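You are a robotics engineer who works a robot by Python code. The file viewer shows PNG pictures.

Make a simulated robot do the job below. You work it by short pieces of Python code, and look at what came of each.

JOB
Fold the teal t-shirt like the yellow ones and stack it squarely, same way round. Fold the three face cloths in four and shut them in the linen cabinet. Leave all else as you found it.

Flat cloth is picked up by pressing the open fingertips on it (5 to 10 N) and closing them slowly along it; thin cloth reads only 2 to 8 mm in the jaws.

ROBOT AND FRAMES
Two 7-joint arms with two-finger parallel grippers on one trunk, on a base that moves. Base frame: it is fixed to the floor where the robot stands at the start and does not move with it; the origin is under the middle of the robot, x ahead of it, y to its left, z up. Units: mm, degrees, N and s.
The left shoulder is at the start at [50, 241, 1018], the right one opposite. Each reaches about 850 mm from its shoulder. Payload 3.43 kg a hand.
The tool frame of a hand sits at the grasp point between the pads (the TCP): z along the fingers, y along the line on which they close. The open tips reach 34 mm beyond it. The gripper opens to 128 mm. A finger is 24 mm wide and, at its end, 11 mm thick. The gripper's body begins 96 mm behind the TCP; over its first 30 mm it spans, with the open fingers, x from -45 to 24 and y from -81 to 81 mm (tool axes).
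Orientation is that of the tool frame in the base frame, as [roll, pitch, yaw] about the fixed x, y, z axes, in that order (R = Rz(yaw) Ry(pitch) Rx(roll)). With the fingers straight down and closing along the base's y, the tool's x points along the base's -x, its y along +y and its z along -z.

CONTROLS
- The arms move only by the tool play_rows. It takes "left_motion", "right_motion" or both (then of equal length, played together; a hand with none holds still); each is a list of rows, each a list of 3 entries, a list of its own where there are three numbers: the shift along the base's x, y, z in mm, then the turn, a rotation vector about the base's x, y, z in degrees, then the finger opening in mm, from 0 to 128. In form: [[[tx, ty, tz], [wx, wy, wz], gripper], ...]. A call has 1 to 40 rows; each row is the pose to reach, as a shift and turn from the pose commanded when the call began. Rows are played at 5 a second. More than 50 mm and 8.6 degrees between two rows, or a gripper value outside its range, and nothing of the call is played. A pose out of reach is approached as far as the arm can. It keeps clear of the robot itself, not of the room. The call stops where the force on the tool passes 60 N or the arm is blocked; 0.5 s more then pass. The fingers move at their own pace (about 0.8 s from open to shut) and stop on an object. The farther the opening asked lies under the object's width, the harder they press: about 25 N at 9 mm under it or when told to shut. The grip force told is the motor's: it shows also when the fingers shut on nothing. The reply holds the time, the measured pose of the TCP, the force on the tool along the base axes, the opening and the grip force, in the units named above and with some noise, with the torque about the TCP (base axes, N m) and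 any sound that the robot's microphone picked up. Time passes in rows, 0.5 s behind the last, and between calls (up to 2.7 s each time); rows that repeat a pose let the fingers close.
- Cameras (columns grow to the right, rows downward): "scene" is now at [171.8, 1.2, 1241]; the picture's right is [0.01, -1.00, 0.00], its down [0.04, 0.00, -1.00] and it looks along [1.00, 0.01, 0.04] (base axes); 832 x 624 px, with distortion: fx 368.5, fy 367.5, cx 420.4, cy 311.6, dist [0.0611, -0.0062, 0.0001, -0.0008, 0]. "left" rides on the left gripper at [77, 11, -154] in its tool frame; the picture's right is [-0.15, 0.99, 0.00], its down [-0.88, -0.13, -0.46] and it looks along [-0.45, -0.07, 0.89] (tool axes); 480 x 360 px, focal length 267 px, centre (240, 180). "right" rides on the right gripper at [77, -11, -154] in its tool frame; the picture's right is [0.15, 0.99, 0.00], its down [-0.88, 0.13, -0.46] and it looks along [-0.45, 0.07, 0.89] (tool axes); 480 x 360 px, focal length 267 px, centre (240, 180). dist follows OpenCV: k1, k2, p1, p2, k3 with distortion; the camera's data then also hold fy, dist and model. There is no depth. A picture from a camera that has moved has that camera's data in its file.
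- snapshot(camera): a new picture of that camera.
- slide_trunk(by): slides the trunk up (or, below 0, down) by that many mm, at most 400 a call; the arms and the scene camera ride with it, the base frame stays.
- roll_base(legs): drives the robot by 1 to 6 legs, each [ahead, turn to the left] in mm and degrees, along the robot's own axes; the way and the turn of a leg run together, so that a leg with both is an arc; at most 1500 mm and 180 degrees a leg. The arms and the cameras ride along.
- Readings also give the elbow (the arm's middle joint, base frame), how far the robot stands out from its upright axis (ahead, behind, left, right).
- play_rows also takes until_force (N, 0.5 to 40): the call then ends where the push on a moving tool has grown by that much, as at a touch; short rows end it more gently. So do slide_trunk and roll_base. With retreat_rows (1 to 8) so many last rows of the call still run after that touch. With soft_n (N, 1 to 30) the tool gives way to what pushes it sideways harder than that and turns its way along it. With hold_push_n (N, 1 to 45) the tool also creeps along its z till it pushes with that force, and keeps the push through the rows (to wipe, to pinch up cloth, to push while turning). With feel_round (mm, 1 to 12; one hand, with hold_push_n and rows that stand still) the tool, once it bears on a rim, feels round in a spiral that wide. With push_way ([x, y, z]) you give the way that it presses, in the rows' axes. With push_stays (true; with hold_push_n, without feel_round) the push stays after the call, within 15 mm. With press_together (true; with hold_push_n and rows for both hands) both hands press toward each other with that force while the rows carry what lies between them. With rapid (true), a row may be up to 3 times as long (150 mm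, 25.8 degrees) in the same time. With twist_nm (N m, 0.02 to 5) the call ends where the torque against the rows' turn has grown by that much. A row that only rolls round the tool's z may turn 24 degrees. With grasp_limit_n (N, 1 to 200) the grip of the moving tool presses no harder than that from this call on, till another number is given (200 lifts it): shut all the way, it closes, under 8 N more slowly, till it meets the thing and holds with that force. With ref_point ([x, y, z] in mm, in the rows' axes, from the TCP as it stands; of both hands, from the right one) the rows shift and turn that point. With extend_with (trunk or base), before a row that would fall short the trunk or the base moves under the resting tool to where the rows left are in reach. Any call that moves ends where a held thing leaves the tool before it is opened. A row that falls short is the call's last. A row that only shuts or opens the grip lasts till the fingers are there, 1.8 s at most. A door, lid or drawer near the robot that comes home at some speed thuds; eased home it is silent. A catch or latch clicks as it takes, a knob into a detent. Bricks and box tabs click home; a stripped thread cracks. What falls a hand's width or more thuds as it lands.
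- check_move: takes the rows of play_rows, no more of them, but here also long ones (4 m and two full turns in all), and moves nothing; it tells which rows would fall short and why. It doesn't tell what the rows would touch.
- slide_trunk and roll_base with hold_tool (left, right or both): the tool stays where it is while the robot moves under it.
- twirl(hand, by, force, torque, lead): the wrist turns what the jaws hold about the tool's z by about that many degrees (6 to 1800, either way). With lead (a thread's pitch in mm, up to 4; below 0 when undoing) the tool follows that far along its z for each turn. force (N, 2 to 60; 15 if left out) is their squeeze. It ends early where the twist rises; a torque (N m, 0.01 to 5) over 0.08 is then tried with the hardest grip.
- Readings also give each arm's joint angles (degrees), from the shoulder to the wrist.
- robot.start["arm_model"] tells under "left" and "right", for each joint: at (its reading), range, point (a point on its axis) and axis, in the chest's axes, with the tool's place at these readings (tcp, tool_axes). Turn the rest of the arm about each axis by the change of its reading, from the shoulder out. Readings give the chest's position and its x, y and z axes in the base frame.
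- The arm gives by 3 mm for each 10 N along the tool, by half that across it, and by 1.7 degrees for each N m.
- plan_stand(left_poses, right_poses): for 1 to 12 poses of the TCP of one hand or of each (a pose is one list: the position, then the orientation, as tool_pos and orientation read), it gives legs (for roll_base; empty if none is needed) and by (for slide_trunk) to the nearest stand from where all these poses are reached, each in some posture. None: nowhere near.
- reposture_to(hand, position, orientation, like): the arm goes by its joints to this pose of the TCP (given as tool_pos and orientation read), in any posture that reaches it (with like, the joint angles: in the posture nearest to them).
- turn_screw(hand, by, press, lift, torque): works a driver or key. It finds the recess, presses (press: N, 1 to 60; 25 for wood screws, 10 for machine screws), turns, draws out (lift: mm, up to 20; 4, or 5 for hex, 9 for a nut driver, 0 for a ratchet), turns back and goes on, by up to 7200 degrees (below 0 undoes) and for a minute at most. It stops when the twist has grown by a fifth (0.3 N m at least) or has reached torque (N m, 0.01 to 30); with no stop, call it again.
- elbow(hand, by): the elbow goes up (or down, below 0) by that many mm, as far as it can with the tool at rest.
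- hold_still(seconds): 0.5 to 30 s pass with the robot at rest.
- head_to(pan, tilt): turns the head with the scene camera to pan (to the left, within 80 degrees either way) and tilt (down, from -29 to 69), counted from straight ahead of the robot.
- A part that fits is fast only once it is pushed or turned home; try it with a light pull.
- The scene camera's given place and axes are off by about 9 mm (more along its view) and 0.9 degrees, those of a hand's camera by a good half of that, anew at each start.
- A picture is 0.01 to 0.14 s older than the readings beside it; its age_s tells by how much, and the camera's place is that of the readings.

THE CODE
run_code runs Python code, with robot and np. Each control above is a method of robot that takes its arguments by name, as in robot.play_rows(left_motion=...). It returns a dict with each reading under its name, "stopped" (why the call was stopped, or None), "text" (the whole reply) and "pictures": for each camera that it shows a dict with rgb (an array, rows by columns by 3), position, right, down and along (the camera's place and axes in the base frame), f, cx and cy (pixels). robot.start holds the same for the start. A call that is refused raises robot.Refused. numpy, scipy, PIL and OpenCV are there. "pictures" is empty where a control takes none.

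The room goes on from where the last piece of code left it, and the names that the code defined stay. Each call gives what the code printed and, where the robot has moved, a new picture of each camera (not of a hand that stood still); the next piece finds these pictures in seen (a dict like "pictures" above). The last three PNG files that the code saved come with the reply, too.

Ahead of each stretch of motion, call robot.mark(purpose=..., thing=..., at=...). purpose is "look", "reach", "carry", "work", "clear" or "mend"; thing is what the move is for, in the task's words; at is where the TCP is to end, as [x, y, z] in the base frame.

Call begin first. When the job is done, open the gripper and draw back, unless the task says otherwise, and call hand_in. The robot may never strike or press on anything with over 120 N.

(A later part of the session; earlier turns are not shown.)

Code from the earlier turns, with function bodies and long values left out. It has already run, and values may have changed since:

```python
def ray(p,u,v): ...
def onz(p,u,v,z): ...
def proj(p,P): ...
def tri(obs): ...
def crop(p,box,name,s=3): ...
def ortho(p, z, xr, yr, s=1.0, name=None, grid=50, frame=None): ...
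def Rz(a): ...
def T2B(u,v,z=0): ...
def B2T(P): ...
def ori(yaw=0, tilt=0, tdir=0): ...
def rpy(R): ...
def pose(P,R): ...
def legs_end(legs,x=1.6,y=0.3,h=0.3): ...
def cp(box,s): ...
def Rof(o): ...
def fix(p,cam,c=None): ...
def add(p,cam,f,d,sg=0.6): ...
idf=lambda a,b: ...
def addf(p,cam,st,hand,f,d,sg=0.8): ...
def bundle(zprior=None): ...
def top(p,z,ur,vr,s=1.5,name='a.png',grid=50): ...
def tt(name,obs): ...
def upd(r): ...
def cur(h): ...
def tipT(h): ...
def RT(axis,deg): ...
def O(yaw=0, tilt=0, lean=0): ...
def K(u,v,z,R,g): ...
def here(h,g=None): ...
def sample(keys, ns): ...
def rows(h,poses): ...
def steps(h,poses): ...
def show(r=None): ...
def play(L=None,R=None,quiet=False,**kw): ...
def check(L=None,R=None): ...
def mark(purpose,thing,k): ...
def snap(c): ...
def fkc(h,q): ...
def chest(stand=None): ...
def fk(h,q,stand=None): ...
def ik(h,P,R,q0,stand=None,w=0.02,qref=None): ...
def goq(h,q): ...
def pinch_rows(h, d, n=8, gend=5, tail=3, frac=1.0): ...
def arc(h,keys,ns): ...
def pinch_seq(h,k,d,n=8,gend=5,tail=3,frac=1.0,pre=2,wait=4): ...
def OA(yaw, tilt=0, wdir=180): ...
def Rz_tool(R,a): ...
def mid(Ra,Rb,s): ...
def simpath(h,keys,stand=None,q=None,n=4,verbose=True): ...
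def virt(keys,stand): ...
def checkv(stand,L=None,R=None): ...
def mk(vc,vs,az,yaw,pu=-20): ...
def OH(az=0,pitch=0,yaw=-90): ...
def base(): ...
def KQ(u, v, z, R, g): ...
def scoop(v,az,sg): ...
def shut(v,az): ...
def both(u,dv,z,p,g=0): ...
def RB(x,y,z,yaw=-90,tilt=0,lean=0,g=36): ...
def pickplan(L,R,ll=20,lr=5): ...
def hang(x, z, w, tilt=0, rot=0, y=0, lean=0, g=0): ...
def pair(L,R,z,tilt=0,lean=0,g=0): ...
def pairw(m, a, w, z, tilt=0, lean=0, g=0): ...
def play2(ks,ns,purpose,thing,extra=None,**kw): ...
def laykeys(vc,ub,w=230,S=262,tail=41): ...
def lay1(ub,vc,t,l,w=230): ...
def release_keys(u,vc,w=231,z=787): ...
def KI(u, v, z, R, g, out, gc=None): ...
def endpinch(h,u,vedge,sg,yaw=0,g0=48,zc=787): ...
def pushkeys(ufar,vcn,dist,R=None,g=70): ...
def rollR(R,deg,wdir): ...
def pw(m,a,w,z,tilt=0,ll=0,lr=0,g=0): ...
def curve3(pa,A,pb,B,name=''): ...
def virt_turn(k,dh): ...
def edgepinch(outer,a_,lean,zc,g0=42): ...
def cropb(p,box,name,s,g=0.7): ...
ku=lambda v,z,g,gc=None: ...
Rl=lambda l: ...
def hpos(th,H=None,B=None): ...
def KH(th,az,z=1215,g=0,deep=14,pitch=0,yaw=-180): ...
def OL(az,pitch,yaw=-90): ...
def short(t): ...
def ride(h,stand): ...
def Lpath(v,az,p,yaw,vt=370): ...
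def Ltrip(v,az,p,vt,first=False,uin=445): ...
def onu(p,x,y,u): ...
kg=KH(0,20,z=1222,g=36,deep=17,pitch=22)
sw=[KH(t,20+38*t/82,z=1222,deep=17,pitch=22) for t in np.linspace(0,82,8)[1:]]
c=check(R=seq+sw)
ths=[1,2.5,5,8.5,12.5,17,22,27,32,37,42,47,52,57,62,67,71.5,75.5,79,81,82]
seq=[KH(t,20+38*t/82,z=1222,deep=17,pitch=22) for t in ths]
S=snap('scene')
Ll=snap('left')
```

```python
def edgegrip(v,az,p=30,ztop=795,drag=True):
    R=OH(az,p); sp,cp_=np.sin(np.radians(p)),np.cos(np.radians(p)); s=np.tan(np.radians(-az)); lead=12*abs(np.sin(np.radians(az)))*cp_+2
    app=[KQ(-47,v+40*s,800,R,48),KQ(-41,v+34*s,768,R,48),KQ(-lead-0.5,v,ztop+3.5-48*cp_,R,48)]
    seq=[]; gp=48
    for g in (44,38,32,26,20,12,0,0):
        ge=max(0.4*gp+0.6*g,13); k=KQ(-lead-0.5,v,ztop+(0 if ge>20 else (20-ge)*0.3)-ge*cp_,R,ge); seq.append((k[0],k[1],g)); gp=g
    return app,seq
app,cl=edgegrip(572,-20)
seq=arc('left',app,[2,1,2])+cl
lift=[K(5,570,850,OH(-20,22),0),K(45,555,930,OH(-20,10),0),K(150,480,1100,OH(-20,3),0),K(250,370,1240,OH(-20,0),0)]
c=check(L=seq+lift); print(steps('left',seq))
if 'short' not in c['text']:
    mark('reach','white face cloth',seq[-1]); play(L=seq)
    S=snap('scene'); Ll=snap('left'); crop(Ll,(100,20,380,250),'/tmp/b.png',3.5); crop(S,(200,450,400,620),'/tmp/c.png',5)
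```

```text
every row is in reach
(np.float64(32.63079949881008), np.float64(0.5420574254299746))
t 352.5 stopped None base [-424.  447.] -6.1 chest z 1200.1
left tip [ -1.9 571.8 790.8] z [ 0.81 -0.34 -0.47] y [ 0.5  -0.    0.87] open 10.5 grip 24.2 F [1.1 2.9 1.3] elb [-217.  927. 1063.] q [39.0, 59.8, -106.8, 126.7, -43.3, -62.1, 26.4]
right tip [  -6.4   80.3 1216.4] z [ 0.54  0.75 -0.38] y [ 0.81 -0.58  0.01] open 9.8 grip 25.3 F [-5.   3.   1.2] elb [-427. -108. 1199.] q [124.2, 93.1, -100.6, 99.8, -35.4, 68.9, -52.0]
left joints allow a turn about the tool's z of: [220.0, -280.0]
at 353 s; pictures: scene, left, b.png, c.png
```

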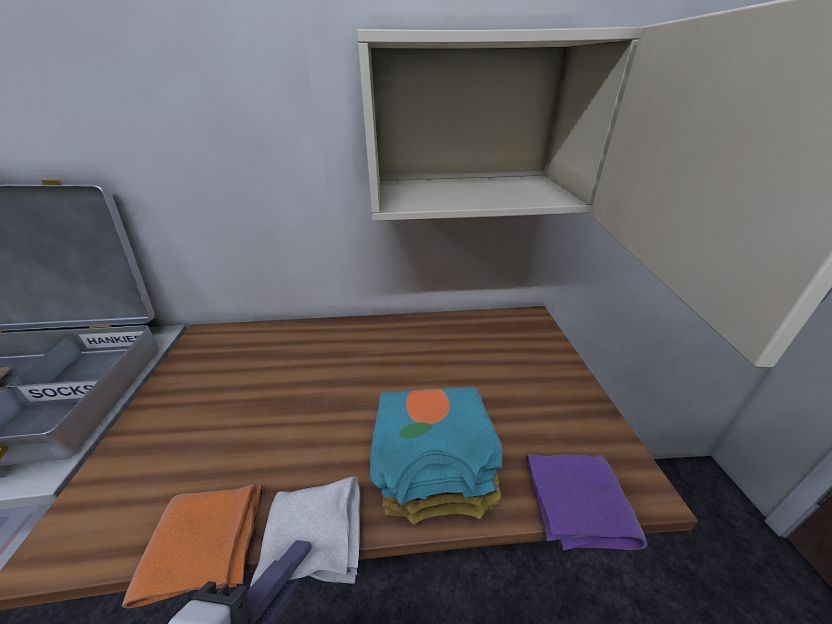

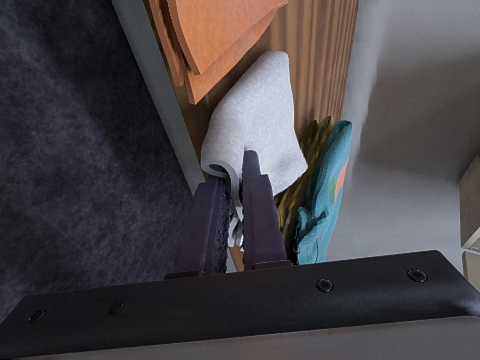

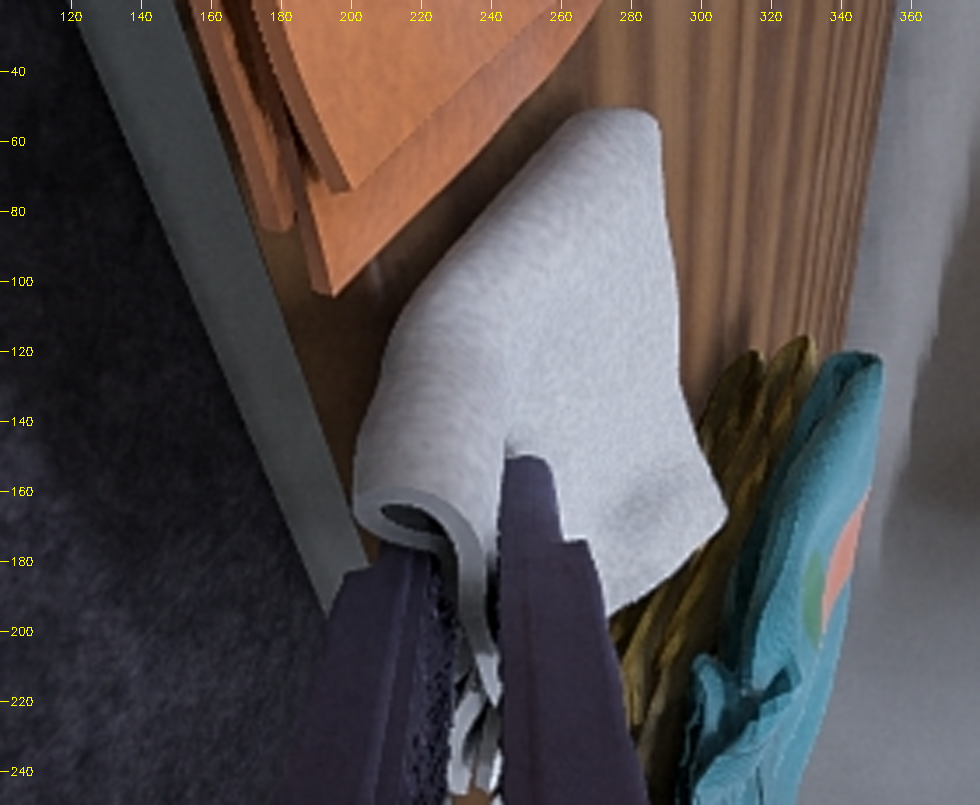

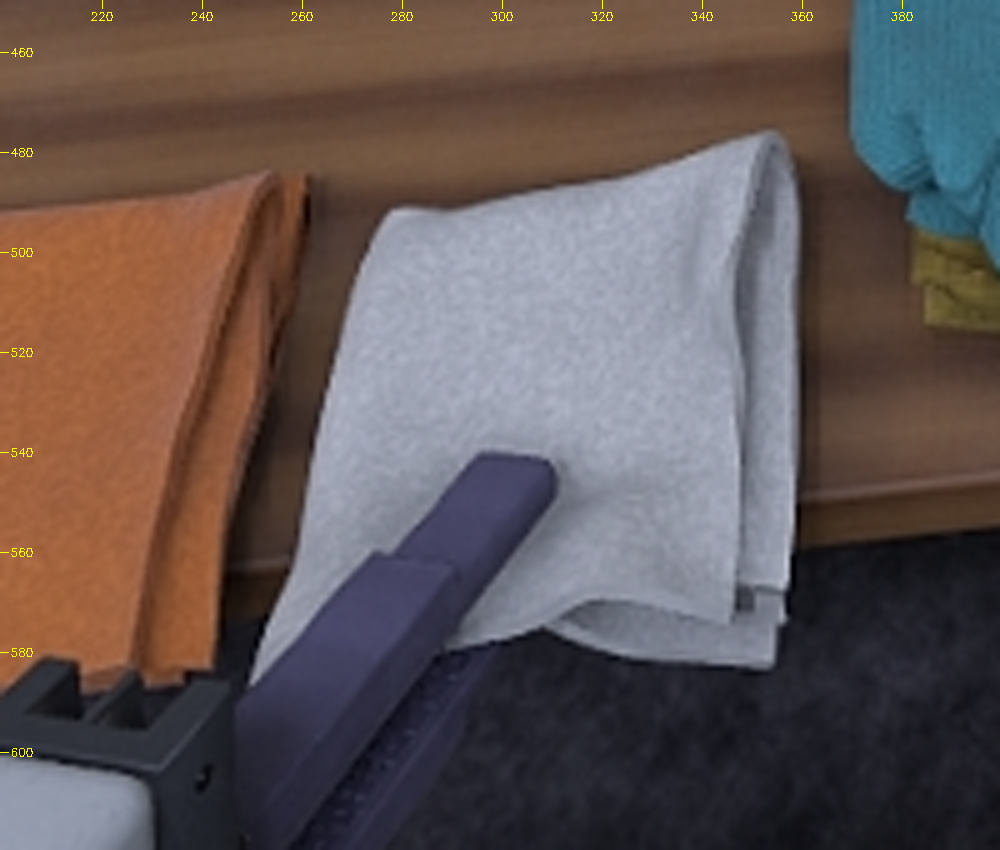

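```python
seq=arc('left',lift,[3,3,6,5])
c=check(L=seq); print(steps('left',seq))
if 'short' not in c['text']:
    mark('carry','white face cloth',K(410,360,1165,OH(-20,30),0)); play(L=seq)
    S=snap('scene'); Ll=snap('left'); crop(Ll,(40,0,380,250),'/tmp/b.png',3); crop(S,(330,60,560,260),'/tmp/c.png',4)
```

```text
every row is in reach
(np.float64(43.09807994409854), np.float64(4.000000000000007))
t 356.9 stopped None base [-424.  447.] -6.1 chest z 1199.6
left tip [ 250.6  369.8 1240.1] z [ 0.94 -0.34  0.  ] y [0. 0. 1.] open 10.3 grip 23.3 F [ 4.4  3.4 -0.5] elb [ -45.  755. 1188.] q [86.9, 23.5, -79.2, 103.2, 4.0, -66.0, -10.7]
right tip [  -6.4   80.3 1216.4] z [ 0.54  0.75 -0.38] y [ 0.81 -0.58  0.01] open 9.8 grip 25.1 F [-5.6  2.   1. ] elb [-427. -108. 1198.] q [124.2, 93.1, -100.6, 99.8, -35.4, 68.9, -51.9]
left joints allow a turn about the tool's z of: [230.0, -170.0]
at 357 s; pictures: scene, left, b.png, c.png
```

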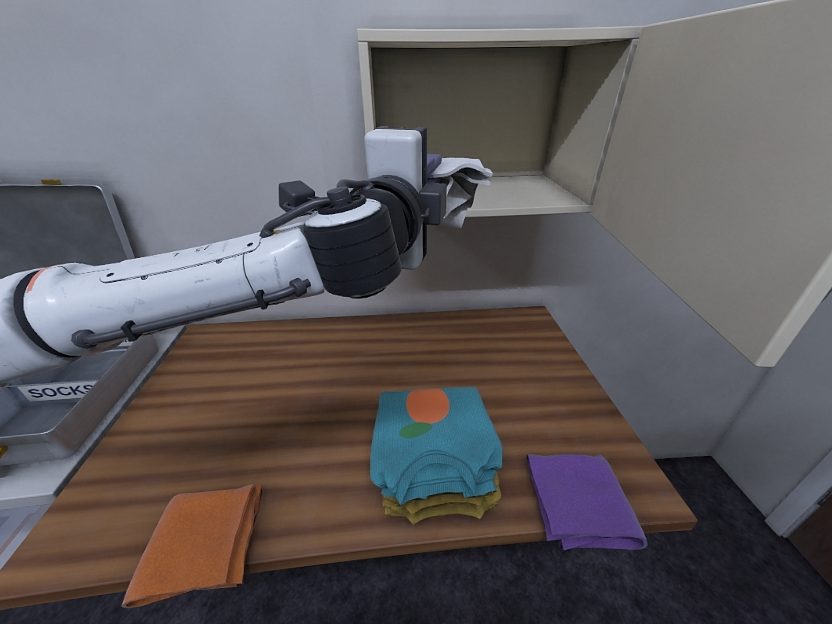

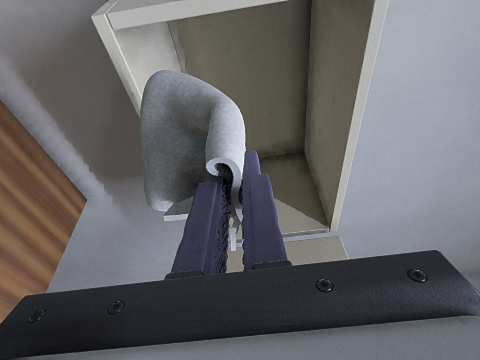

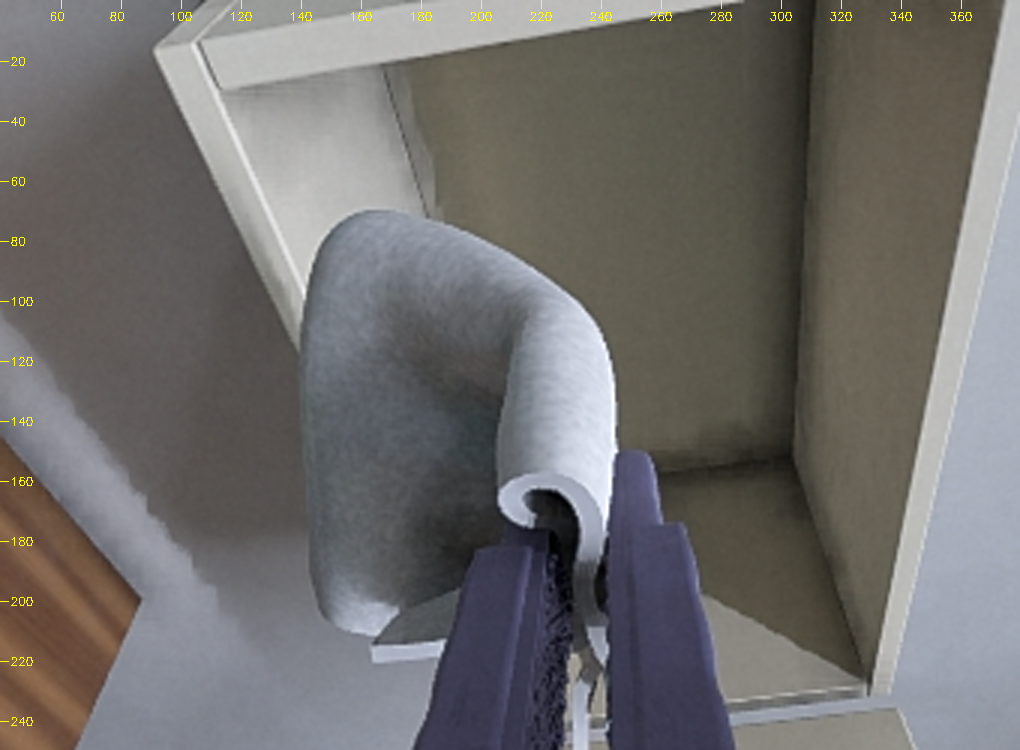

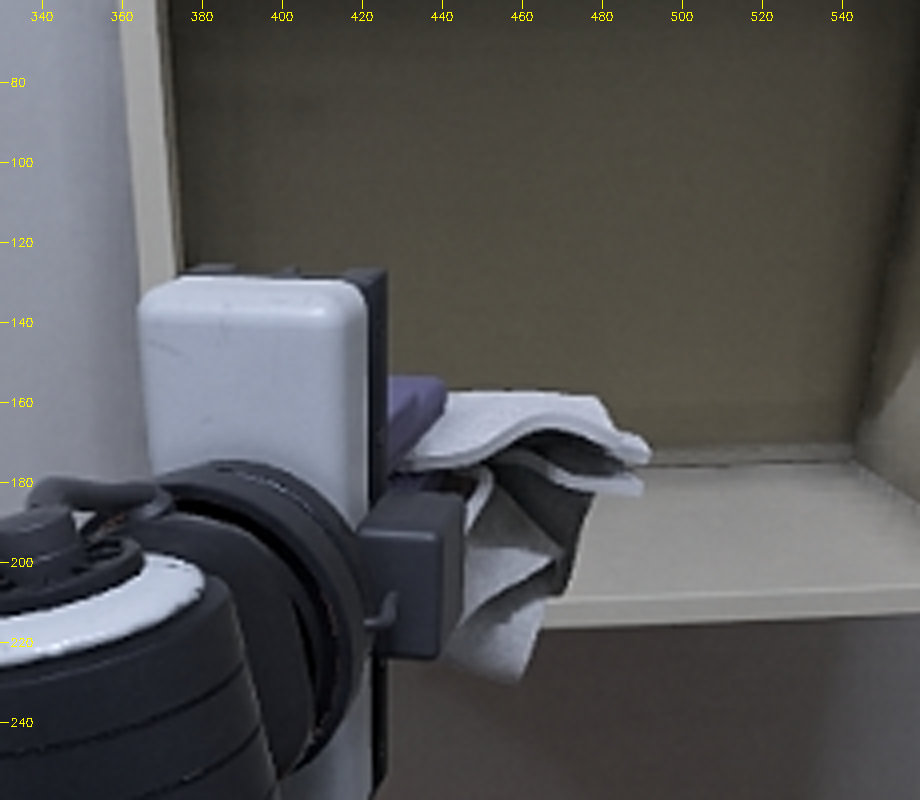

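```python
tt('shelf FL top',[(S,379,211.5),(Ll,113.3,29.3)]); tt('cab BL',[(S,372,219.5),(Ll,91,16)]); tt('ceil FR',[(S,632,39),(Ll,329,226.5)])
tt('back top R',[(S,566.5,46.5),(Ll,304,152.5)])
tt('lowest',[(S,458,229),(Ll,152,207)]); tt('flap corner',[(S,441,222),(Ll,164,218)]); tt('flap corner b',[(S,443,216),(Ll,164,218)])
cropb(S,(420,140,510,240),'/tmp/a.png',9); cropb(Ll,(130,150,260,260),'/tmp/b.png',7)
for px in ((164,218),(152,207),(160,70),(141,140)):
    o,w_=ray(Ll,*px); pts=[o+w_*t for t in (200,250,300)]
    print(px,[ (B2T(p).round(0),proj(S,p).round(0)) for p in pts])
```

```text
shelf FL top [ 366.   445.7 1145.4] [2.3, 2.3]
cab BL [ 366.4  458.4 1131.7] [2.4, 2.4]
ceil FR [ 369.1   74.4 1374. ] [2.0, 2.0]
back top R [ 568.8   81.9 1371.1] [1.5, 1.5]
lowest [ 256.4  328.2 1153.5] [3.9, 3.9]
flap corner [ 217.6  360.3 1180.8] [4.9, 4.9]
flap corner b [ 220.1  358.  1183.8] [0.8, 0.8]
(164, 218) [(array([ 217.,  362., 1187.]), array([[440., 214.]])), (array([ 245.,  325., 1169.]), array([[463., 218.]])), (array([ 274.,  288., 1152.]), array([[483., 222.]]))]
(152, 207) [(array([ 222.,  370., 1180.]), array([[434., 218.]])), (array([ 252.,  334., 1161.]), array([[455., 223.]])), (array([ 281.,  299., 1142.]), array([[474., 227.]]))]
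(160, 70) [(array([ 281.,  439., 1201.]), array([[382., 191.]])), (array([ 326.,  421., 1188.]), array([[394., 192.]])), (array([ 370.,  402., 1174.]), array([[404., 192.]]))]
(141, 140) [(array([ 254.,  405., 1180.]), array([[407., 211.]])), (array([ 292.,  378., 1161.]), array([[423., 215.]])), (array([ 330.,  351., 1141.]), array([[436., 218.]]))]
at 357 s; pictures: a.png, b.png
```

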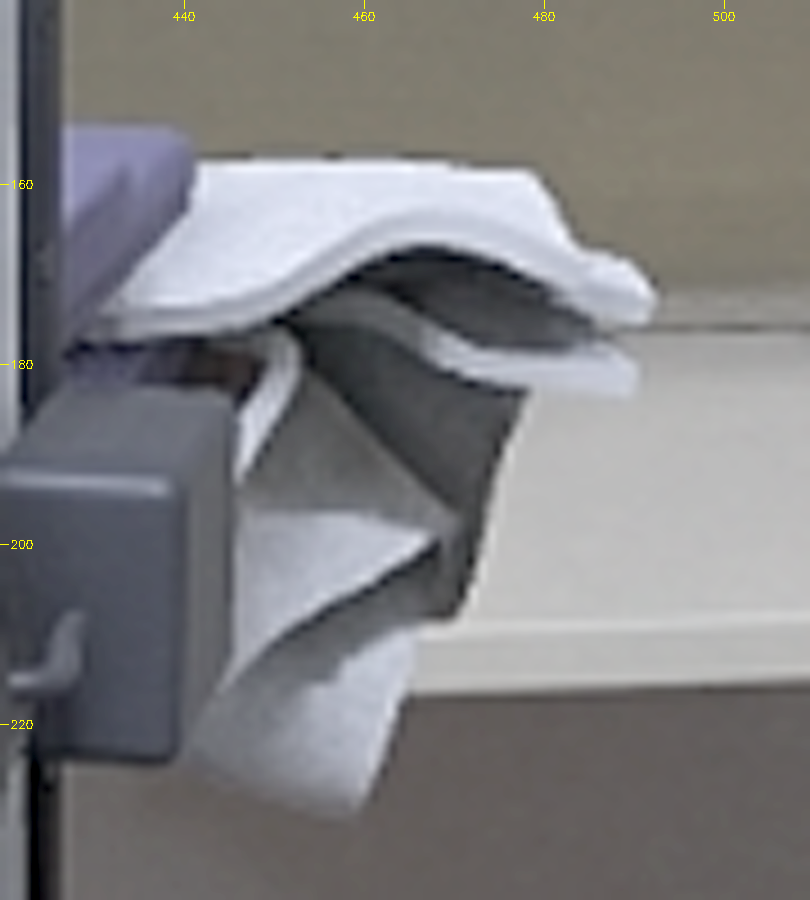

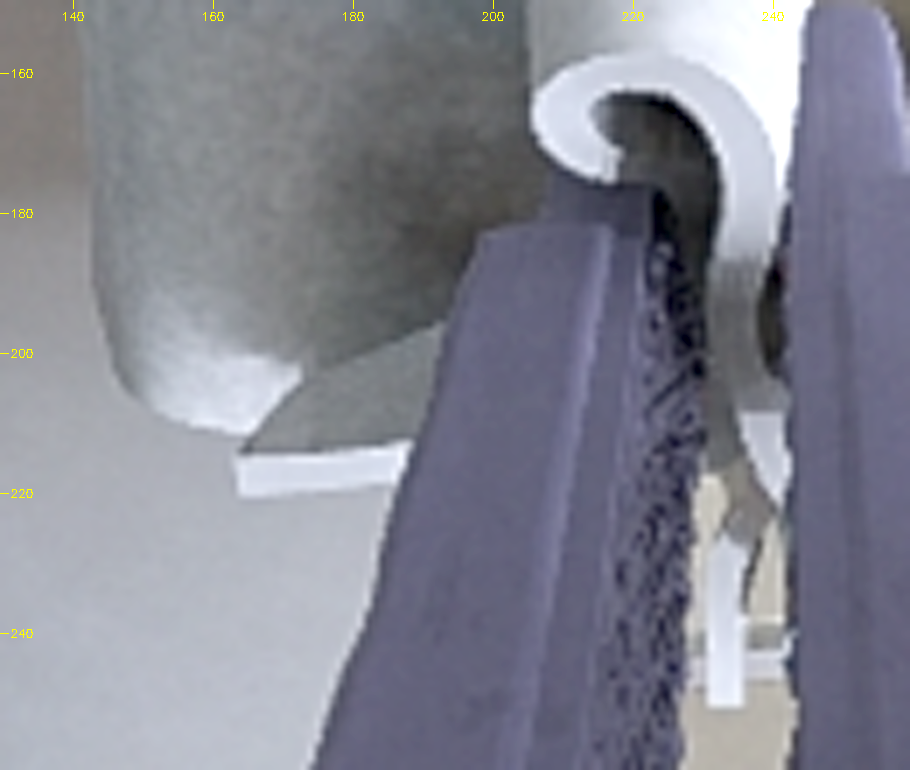

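```python
def place_keys(az,v0,v1,zs,u0=475,u1=405,p1=30,hang=87):
    zf=zs+17.5
    return [K(u0,v0,zs+hang+13,OH(az,0),0),K(u0-17,v0+0.04*(v1-v0),zs+hang-14,OH(az,4),0),K(u0-35,v0+0.22*(v1-v0),zs+56,OH(az,11),0),K(u1+16,v0+0.62*(v1-v0),zs+36,OH(az,20),0),K(u1,v1,zf,OH(az,p1),0)]
def trip(v,az,v0,v1,zs,vm):
    app,cl=edgegrip(v,az)
    return [K(150,vm,1080,OH(az,35),48),K(50,v,920,OH(az,40),48),K(-20,v+12,845,OH(az,31),48),app[1],cl[-1],K(10,v,850,OH(az,22),0),K(70,v+0.15*(v0-v),940,OH(az,10),0),K(170,(v+v0)/2,1100,OH(az,3),0),K(290,v0+20,zs+100,OH(az,0),0)]+place_keys(az,v0,v1,zs)[::2]+[K(340,v1+25,zs+40,OH(az,30),45)]
u_,v_,h_=base()
for legs in ([[55,0]],[[70,0]],[[48,-6]],[[60,-4]],[[35,-10]]):
    x,y,hh=legs_end(legs,u_,v_,h_); stand=(x,y,hh,1200)
    w0=place_keys(-20,300,365,1145)[::2]+[K(340,390,1185,OH(-20,30),45)]
    print(legs,np.round(stand))
    print('  orange',short(checkv(stand,w0+trip(705,-20,305,360,1163,560),None))[:170])
    for az in (-30,-40): print('  purple',az,short(checkv(stand,w0+trip(172,az,285,228,1145,330),None))[:170])
    a=virt([KH(t,20+38*t/82,z=1222,deep=17,pitch=22) for t in (82,60,40,20,0)],stand)
    print('  door',short(robot.check_move(left_motion=rows('left',[virt([K(60,680,1050,OH(-20,45),48)],stand)[0]]*5),right_motion=rows('right',a))['text'])[:170])
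```

```text
[[55, 0]] [-369.  441.   -6. 1200.]
  orange left hand short: row 6, 7, 8, 9, 10, 11, 12, 13 (row 6: joint 4 at its end (1 is at the shoulder); short by 208.0 mm and 4.0 degrees; another posture of the arm reaches t
  purple -30 left hand short: row 7, 8 (row 7: the arm would meet the robot's body; short by 14.0 mm and 1.0 degrees; another posture of the arm reaches the last pose)
  purple -40 every row is in reach
  door left hand short: row 1, 2, 3, 4, 5 (row 1: joint 4 at its end (1 is at the shoulder); short by 155.0 mm and 16.0 degrees; the last pose is in reach with the trunk moved b
[[70, 0]] [-354.  440.   -6. 1200.]
  orange left hand short: row 5, 6, 7, 8, 9, 10, 11, 12, 13 (row 5: joint 4 at its end (1 is at the shoulder); short by 5.0 mm and 0.0 degrees; another posture of the arm reaches 
  purple -30 left hand short: row 7, 8, 9, 10, 11 (row 7: the arm would meet the robot's body; short by 30.0 mm and 2.0 degrees; another posture of the arm reaches the last pose)
  purple -40 left hand short: row 7, 8 (row 7: the arm would meet the robot's body; short by 7.0 mm and 1.0 degrees; another posture of the arm reaches the last pose)
  door left hand short: row 1, 2, 3, 4, 5 (row 1: joint 4 at its end (1 is at the shoulder); short by 180.0 mm and 18.0 degrees; the last pose is in reach with the trunk moved b
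[[48, -6]] [-376.  439.  -12. 1200.]
  orange left hand short: row 5, 6, 7, 8, 9, 10, 11, 12, 13 (row 5: joint 4 at its end (1 is at the shoulder); short by 8.0 mm and 0.0 degrees; another posture of the arm reaches 
  purple -30 every row is in reach
  purple -40 every row is in reach
  door left hand short: row 1, 2, 3, 4, 5 (row 1: joint 4 at its end (1 is at the shoulder); short by 214.0 mm and 20.0 degrees; the last pose is in reach with the trunk moved b
[[60, -4]] [-364.  439.  -10. 1200.]
  orange left hand short: row 5, 6, 7, 8, 9, 10, 11, 12, 13 (row 5: joint 4 at its end (1 is at the shoulder); short by 13.0 mm and 0.0 degrees; another posture of the arm reaches
  purple -30 left hand short: row 7, 8 (row 7: the arm would meet the robot's body; short by 10.0 mm and 1.0 degrees; another posture of the arm reaches the last pose)
  purple -40 every row is in reach
  door left hand short: row 1, 2, 3, 4, 5 (row 1: joint 4 at its end (1 is at the shoulder); short by 209.0 mm and 20.0 degrees; the last pose is in reach with the trunk moved b
[[35, -10]] [-390.  440.  -16. 1200.]
  orange left hand short: row 5, 6, 7, 8, 9, 10, 11, 12, 13 (row 5: joint 4 at its end (1 is at the shoulder); short by 12.0 mm and 0.0 degrees; another posture of the arm reaches
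  purple -30 every row is in reach
  purple -40 every row is in reach
  door left hand short: row 1, 2, 3, 4, 5 (row 1: joint 4 at its end (1 is at the shoulder); short by 243.0 mm and 22.0 degrees; the last pose is in reach with the trunk moved b
at 358 s; pictures: scene
```

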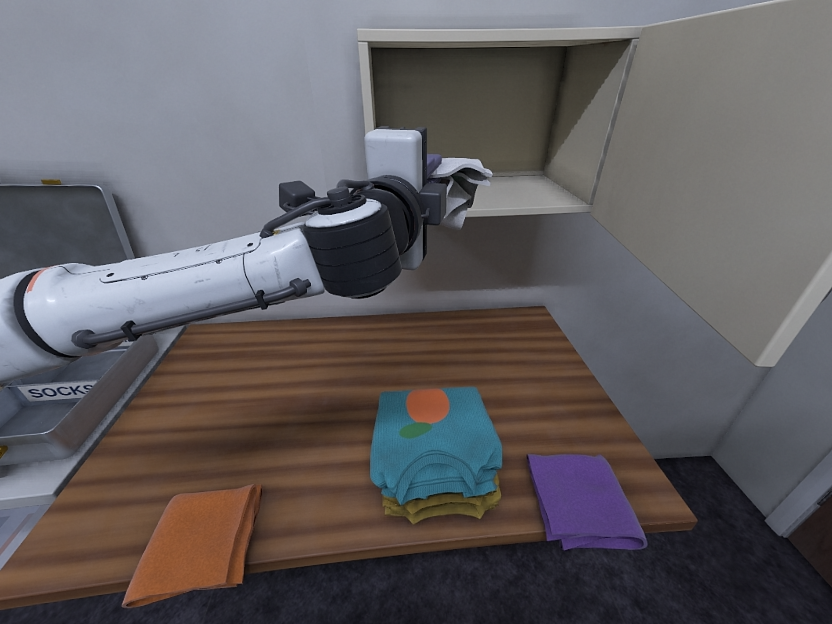

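```python
def tripO(v,az,v0,v1,zs):
    app,cl=edgegrip(v,az)
    return [K(240,570,1085,OH(az,28),48),K(130,v-10,910,OH(az,25),48),K(-10,v+12,842,OH(az,30),48),app[0],app[1],cl[-1],K(25,v,855,OH(az,20),0),K(130,v-30,935,OH(az,8),0),K(235,520,1095,OH(az,3),0),K(300,v0+30,zs+100,OH(az,0),0)]+place_keys(az,v0,v1,zs)[::2]+[K(340,v1+25,zs+40,OH(az,30),45)]
for legs in ([[48,-6]],[[40,-7]]):
    x,y,hh=legs_end(legs,u_,v_,h_); stand=(x,y,hh,1200)
    print(np.round(stand),'orange',short(checkv(stand,w0+tripO(700,-20,310,360,1163),None))[:200])
    a=virt([KH(t,20+38*t/82,z=1222,deep=17,pitch=22) for t in (82,60,40,20,0)],stand)
    print('  door',short(robot.check_move(left_motion=rows('left',[virt([K(200,720,1060,OH(-15,30),48)],stand)[0]]*5),right_motion=rows('right',a))['text'])[:200])
    simpath('left',w0+tripO(700,-20,310,360,1163),stand)
```

```text
[-376.  439.  -12. 1200.] orange every row is in reach
  door every row is in reach
left [ 443.  312. 1245.] [ 90.   8. -80.  50.   5. -35. -14.] 0.0 elb [  30.  621. 1205.] wr [ 221.  392. 1245.]
left [ 409.  326. 1207.] [ 90.  15. -80.  65.  20. -46. -20.] 0.0 elb [  33.  659. 1204.] wr [ 191.  407. 1249.]
left [ 377.  377. 1178.] [ 93.  23. -77.  73.  46. -57. -32.] 0.0 elb [  30.  705. 1218.] wr [ 185.  457. 1289.]
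left [ 312.  402. 1201.] [ 94.  32. -76.  92.  46. -66. -25.] 0.0 elb [  20.  752. 1225.] wr [ 120.  482. 1312.]
left [ 212.  582. 1100.] [ 80.  75. -78. 130.  36. -53. -17.] 0.0 elb [-118.  931. 1186.] wr [  16.  662. 1204.]
left [101. 702. 924.] [  60.   98. -109.  133.  -48.  -34.   41.] 0.0 elb [-236.  973. 1206.] wr [-100.  782. 1017.]
left [-38. 724. 858.] [  48.  100. -130.  134.  -79.  -51.   57.] 0.0 elb [-249.  974. 1217.] wr [-230.  804.  969.]
left [-63. 726. 837.] [  45.   95. -135.  131.  -82.  -60.   58.] 0.0 elb [-229.  972. 1198.] wr [-255.  807.  948.]
left [-57. 724. 805.] [  44.   86. -136.  125.  -79.  -65.   59.] 0.0 elb [-200.  964. 1166.] wr [-249.  805.  916.]
left [-30. 712. 807.] [  47.   86. -133.  126.  -74.  -61.   57.] 0.0 elb [-195.  962. 1165.] wr [-223.  792.  918.]
left [ -5. 712. 866.] [  49.   91. -131.  130.  -80.  -63.   55.] 0.0 elb [-215.  969. 1185.] wr [-213.  792.  942.]
left [ 98. 682. 939.] [  60.   89. -120.  130.  -70.  -57.   48.] 0.0 elb [-197.  964. 1180.] wr [-121.  762.  970.]
left [ 203.  532. 1097.] [  83.   65. -104.  133.  -19.  -63.   13.] 0.0 elb [ -75.  899. 1178.] wr [ -18.  612. 1108.]
left [ 268.  352. 1263.] [101.  28. -92. 105.  11. -69.  -1.] 0.0 elb [  21.  732. 1255.] wr [  46.  432. 1263.]
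left [ 443.  322. 1263.] [ 98.  10. -93.  52.  13. -34.  -6.] 0.0 elb [  29.  632. 1242.] wr [ 221.  402. 1263.]
left [ 409.  333. 1225.] [100.  16. -94.  65.  27. -43. -12.] 0.0 elb [  30.  666. 1250.] wr [ 191.  413. 1267.]
left [ 377.  372. 1196.] [103.  23. -92.  71.  56. -51. -27.] 0.0 elb [  24.  703. 1266.] wr [ 185.  452. 1307.]
left [ 312.  397. 1219.] [107.  32. -91.  90.  54. -60. -19.] 0.0 elb [  10.  753. 1281.] wr [ 120.  477. 1330.]
[-384.  440.  -13. 1200.] orange every row is in reach
  door every row is in reach
left [ 443.  312. 1245.] [ 90.   8. -80.  48.   5. -34. -14.] 0.0 elb [  26.  618. 1206.] wr [ 221.  392. 1245.]
left [ 409.  326. 1207.] [ 90.  15. -80.  63.  20. -45. -20.] 0.0 elb [  29.  656. 1205.] wr [ 191.  407. 1249.]
left [ 377.  377. 1178.] [ 93.  24. -77.  72.  47. -56. -32.] 0.0 elb [  27.  703. 1218.] wr [ 185.  457. 1289.]
left [ 312.  402. 1201.] [ 94.  33. -76.  91.  46. -66. -25.] 0.0 elb [  16.  751. 1226.] wr [ 120.  482. 1312.]
left [ 212.  582. 1100.] [ 80.  75. -78. 129.  37. -52. -17.] 0.0 elb [-121.  930. 1187.] wr [  16.  662. 1204.]
left [101. 702. 924.] [  61.   98. -110.  132.  -48.  -34.   41.] 0.0 elb [-237.  971. 1207.] wr [-100.  782. 1017.]
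left [-38. 724. 858.] [  50.  101. -131.  134.  -78.  -51.   57.] 0.0 elb [-251.  973. 1217.] wr [-230.  804.  969.]
left [-63. 726. 837.] [  47.   95. -136.  131.  -82.  -60.   58.] 0.0 elb [-230.  970. 1199.] wr [-255.  807.  948.]
left [-57. 724. 805.] [  46.   87. -137.  125.  -78.  -65.   60.] 0.0 elb [-199.  962. 1167.] wr [-249.  805.  916.]
left [-30. 712. 807.] [  49.   86. -135.  125.  -74.  -61.   57.] 0.0 elb [-194.  960. 1166.] wr [-223.  792.  918.]
left [ -5. 712. 866.] [  51.   92. -132.  130.  -79.  -63.   55.] 0.0 elb [-215.  967. 1186.] wr [-213.  792.  942.]
left [ 98. 682. 939.] [  62.   89. -122.  129.  -69.  -57.   48.] 0.0 elb [-198.  963. 1181.] wr [-121.  762.  970.]
left [ 203.  532. 1097.] [  85.   65. -105.  132.  -19.  -62.   14.] 0.0 elb [ -78.  898. 1182.] wr [ -18.  612. 1108.]
left [ 268.  352. 1263.] [102.  29. -93. 104.  11. -68.   0.] 0.0 elb [  16.  731. 1259.] wr [  46.  432. 1263.]
left [ 443.  322. 1263.] [ 99.  10. -95.  50.  13. -33.  -5.] 0.0 elb [  24.  629. 1244.] wr [ 221.  402. 1263.]
left [ 409.  333. 1225.] [101.  17. -96.  64.  28. -42. -11.] 0.0 elb [  25.  664. 1253.] wr [ 191.  413. 1267.]
left [ 377.  372. 1196.] [104.  23. -93.  70.  57. -50. -27.] 0.0 elb [  19.  700. 1270.] wr [ 185.  452. 1307.]
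left [ 312.  397. 1219.] [108.  33. -92.  90.  55. -58. -19.] 0.0 elb [   5.  751. 1285.] wr [ 120.  477. 1330.]
at 358 s; pictures: scene
```

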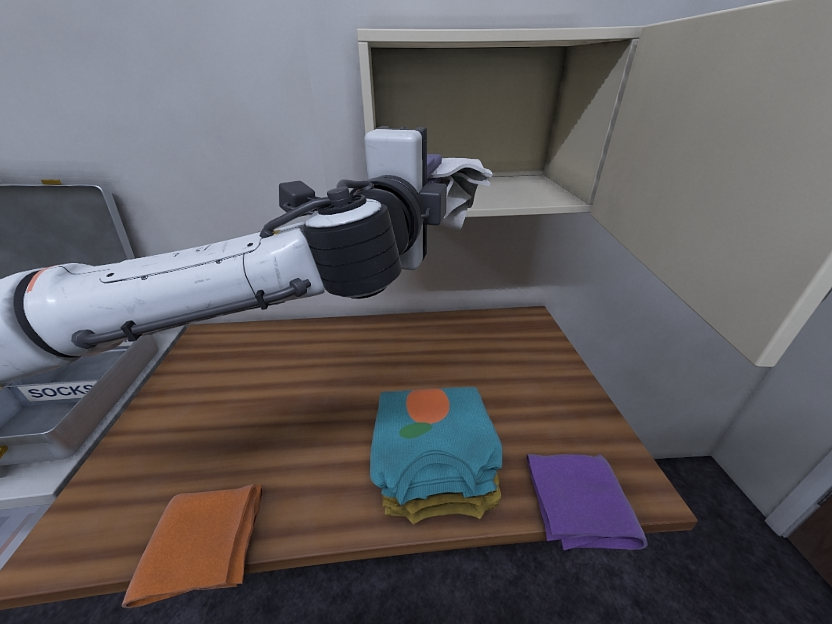

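```python
mark('carry','white face cloth',K(405,367,1163,OH(-20,30),0))
r=upd(robot.roll_base(legs=[[48,-6]],hold_tool='right')); show()
S=snap('scene'); Ll=snap('left')
```

```text
t 360.0 stopped None base [-374.  439.] -12.3 chest z 1199.6
left tip [ 285.7  292.4 1239.8] z [ 0.9  -0.44 -0.  ] y [0. 0. 1.] open 10.3 grip 23.7 F [ 2.7  1.6 -0.1] elb [  32.  705. 1186.] q [86.7, 23.4, -78.7, 103.3, 4.2, -66.1, -11.4]
right tip [  -6.4   80.1 1216.3] z [ 0.54  0.75 -0.38] y [ 0.81 -0.59  0.  ] open 9.8 grip 24.7 F [-10.1  -1.1   1.6] elb [-429. -114. 1203.] q [122.5, 91.4, -99.7, 104.7, -32.8, 67.3, -52.2]
at 360 s; pictures: scene, left
```

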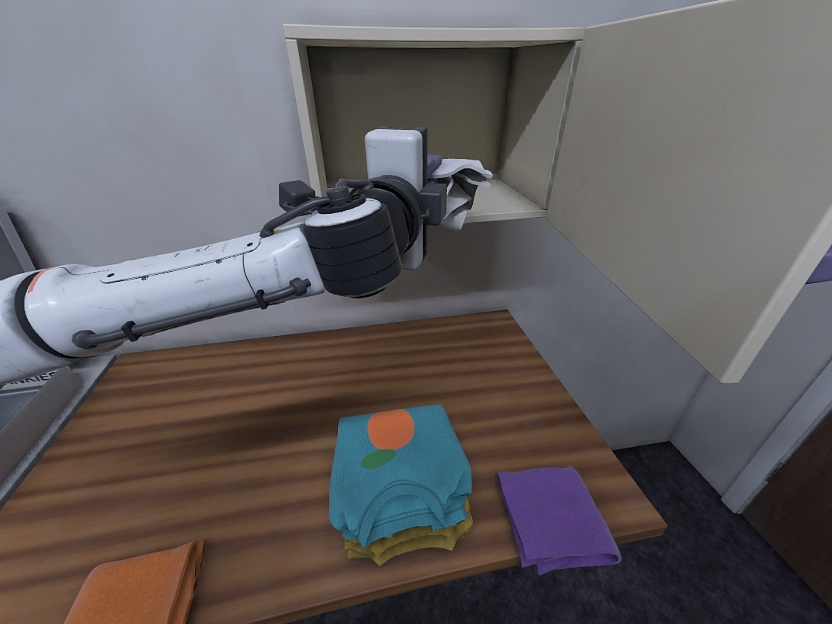

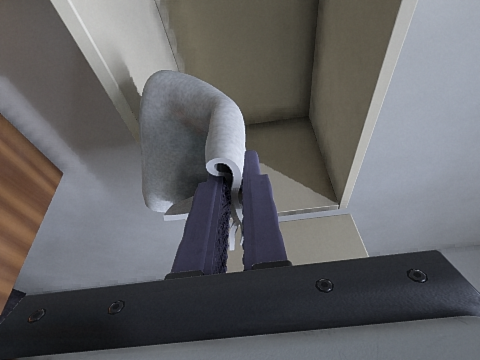

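```python
keys=[K(340,293,1246,OH(-22,0),0),K(489,295,1246,OH(-15,0),0),K(471,298,1219,OH(-16,4),0),K(447,311,1201,OH(-17,11),0),K(423,341,1182,OH(-19,20),0),K(408,368,1164,OH(-20,29),0)]
seq=arc('left',keys,[2,5,2,2,2,2])
c=check(L=seq); print(steps('left',seq))
if 'short' not in c['text']:
    mark('carry','white face cloth',seq[-1]); play(L=seq)
    S=snap('scene'); Ll=snap('left'); cropb(Ll,(100,0,380,250),'/tmp/b.png',3.5); cropb(S,(300,130,500,250),'/tmp/c.png',5)
```

```text
every row is in reach
(np.float64(38.92754084759357), np.float64(4.609549104266701))
t 364.6 stopped None base [-373.  439.] -12.3 chest z 1199.8
left tip [ 409.   368.1 1164. ] z [ 0.82 -0.34 -0.45] y [0.48 0.   0.88] open 10.3 grip 23.9 F [1.  2.9 0.8] elb [  33.  707. 1208.] q [90.5, 23.6, -74.4, 73.8, 43.6, -56.7, -32.6]
right tip [  -6.5   80.2 1216.3] z [ 0.54  0.75 -0.38] y [ 0.81 -0.58  0.01] open 9.8 grip 24.3 F [-4.9 -0.3  2.2] elb [-429. -114. 1203.] q [122.5, 91.6, -99.7, 104.8, -32.6, 67.5, -52.4]
left joints allow a turn about the tool's z of: [170.0, -250.0]
at 365 s; pictures: scene, left, b.png, c.png
```

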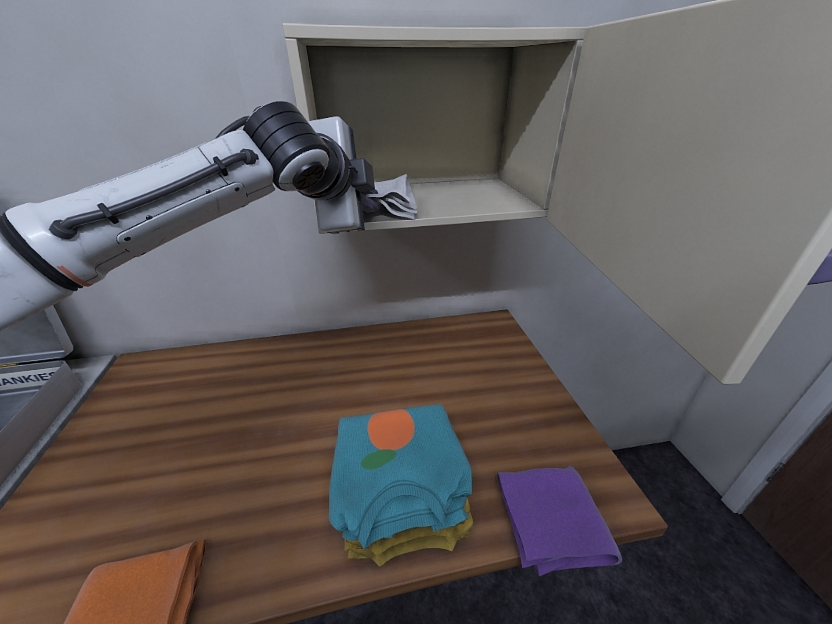

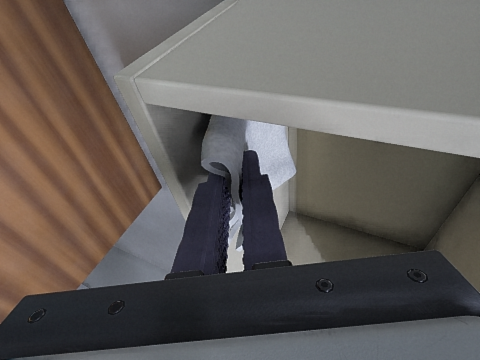

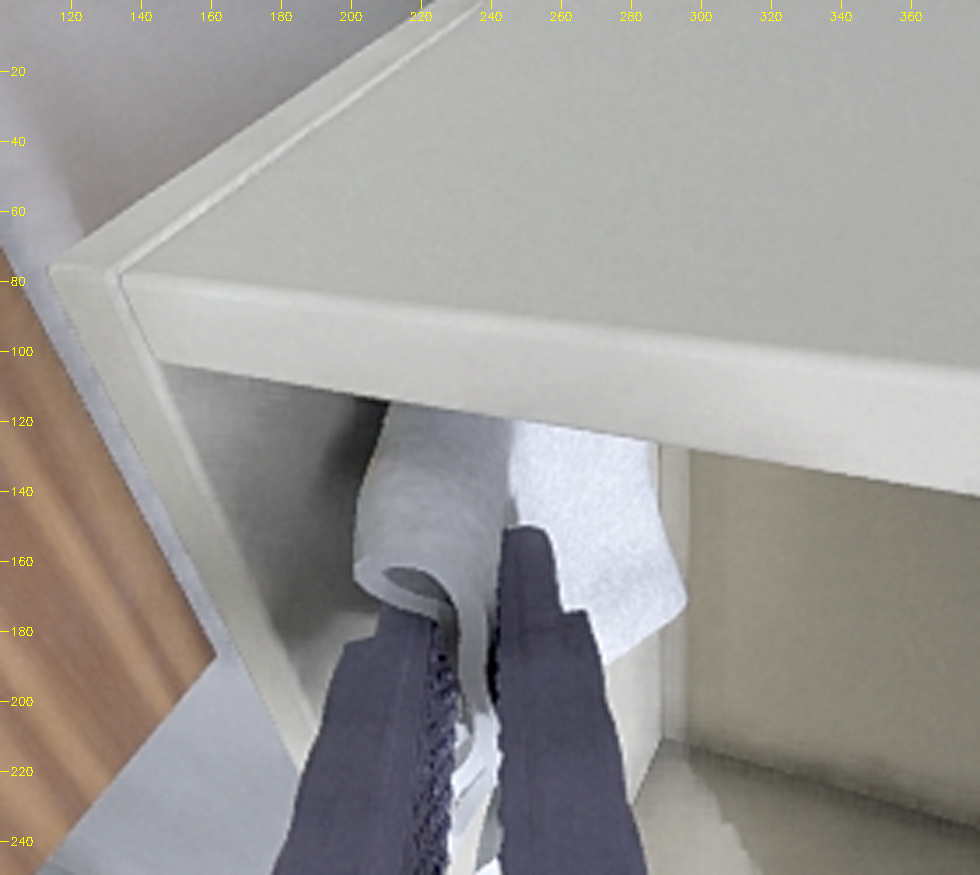

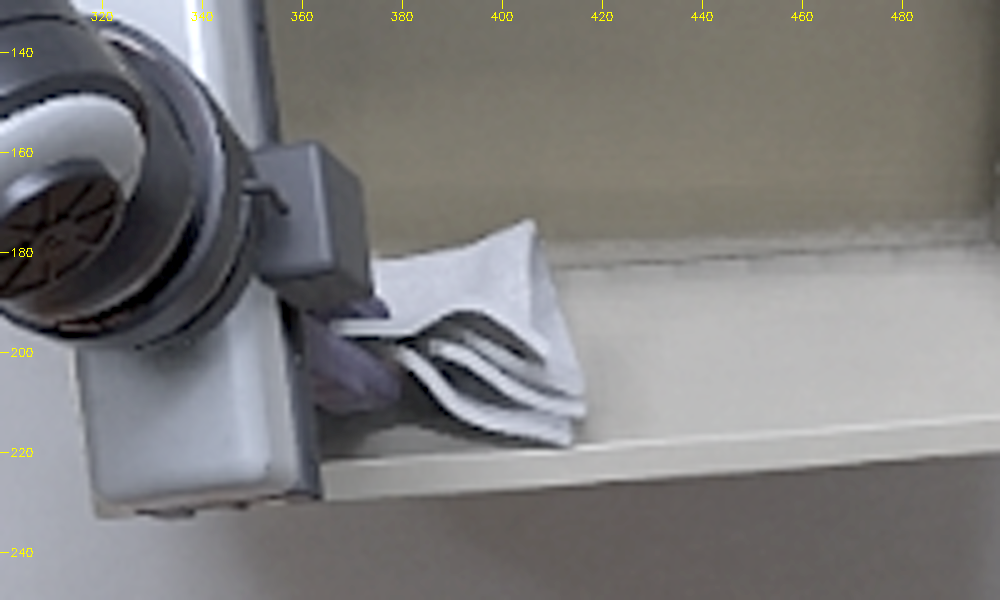

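```python
def release_shelf(u,v,zs,az,p0=29,p1=41,back=55):
    z=zs+13.5
    ks=[KQ(u,v,z+0.5,OH(az,p0+4),20),KQ(u-2,v,z,OH(az,p0+8),32),KQ(u-6,v,z-0.5,OH(az,p1),40)]
    for i in range(1,5): ks.append(KQ(u-6-(back-6)*i/4,v,z-0.5,OH(az,p1+i*0.7),42))
    ks.append(KQ(u-back-28,v+6,z+8,OH(az,p1),44))
    return ks
seq=arc('left',[K(447,358,1163.5,OH(-17,29),0)],[4])+release_shelf(444.5,358,1145,-17)
seq+=sample([seq[-1],K(300,440,1170,OH(-19,33),48)],[3])
c=check(L=seq); print(steps('left',seq))
if 'short' not in c['text']:
    mark('carry','white face cloth',seq[3]); play(L=seq)
    S=snap('scene'); Ll=snap('left'); cropb(Ll,(100,0,380,250),'/tmp/b.png',3.5); cropb(S,(300,130,500,250),'/tmp/c.png',5)
```

```text
every row is in reach
(np.float64(37.11967181758412), np.float64(4.000000000000002))
t 368.9 stopped None base [-373.  439.] -12.3 chest z 1200.1
left tip [ 299.4  441.1 1170.1] z [ 0.79 -0.32 -0.52] y [ 0.55 -0.    0.83] open 48.3 grip 0.2 F [0.8 2.3 1.7] elb [   5.  798. 1209.] q [90.5, 41.3, -70.0, 105.3, 49.2, -73.3, -24.3]
right tip [  -6.5   80.2 1216.3] z [ 0.54  0.75 -0.38] y [ 0.81 -0.58  0.01] open 9.8 grip 25.2 F [-5.3  0.5  2.3] elb [-430. -114. 1203.] q [122.5, 91.6, -99.7, 104.8, -32.6, 67.4, -52.5]
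left joints allow a turn about the tool's z of: [160.0, -260.0]
at 369 s; pictures: scene, left, b.png, c.png
```

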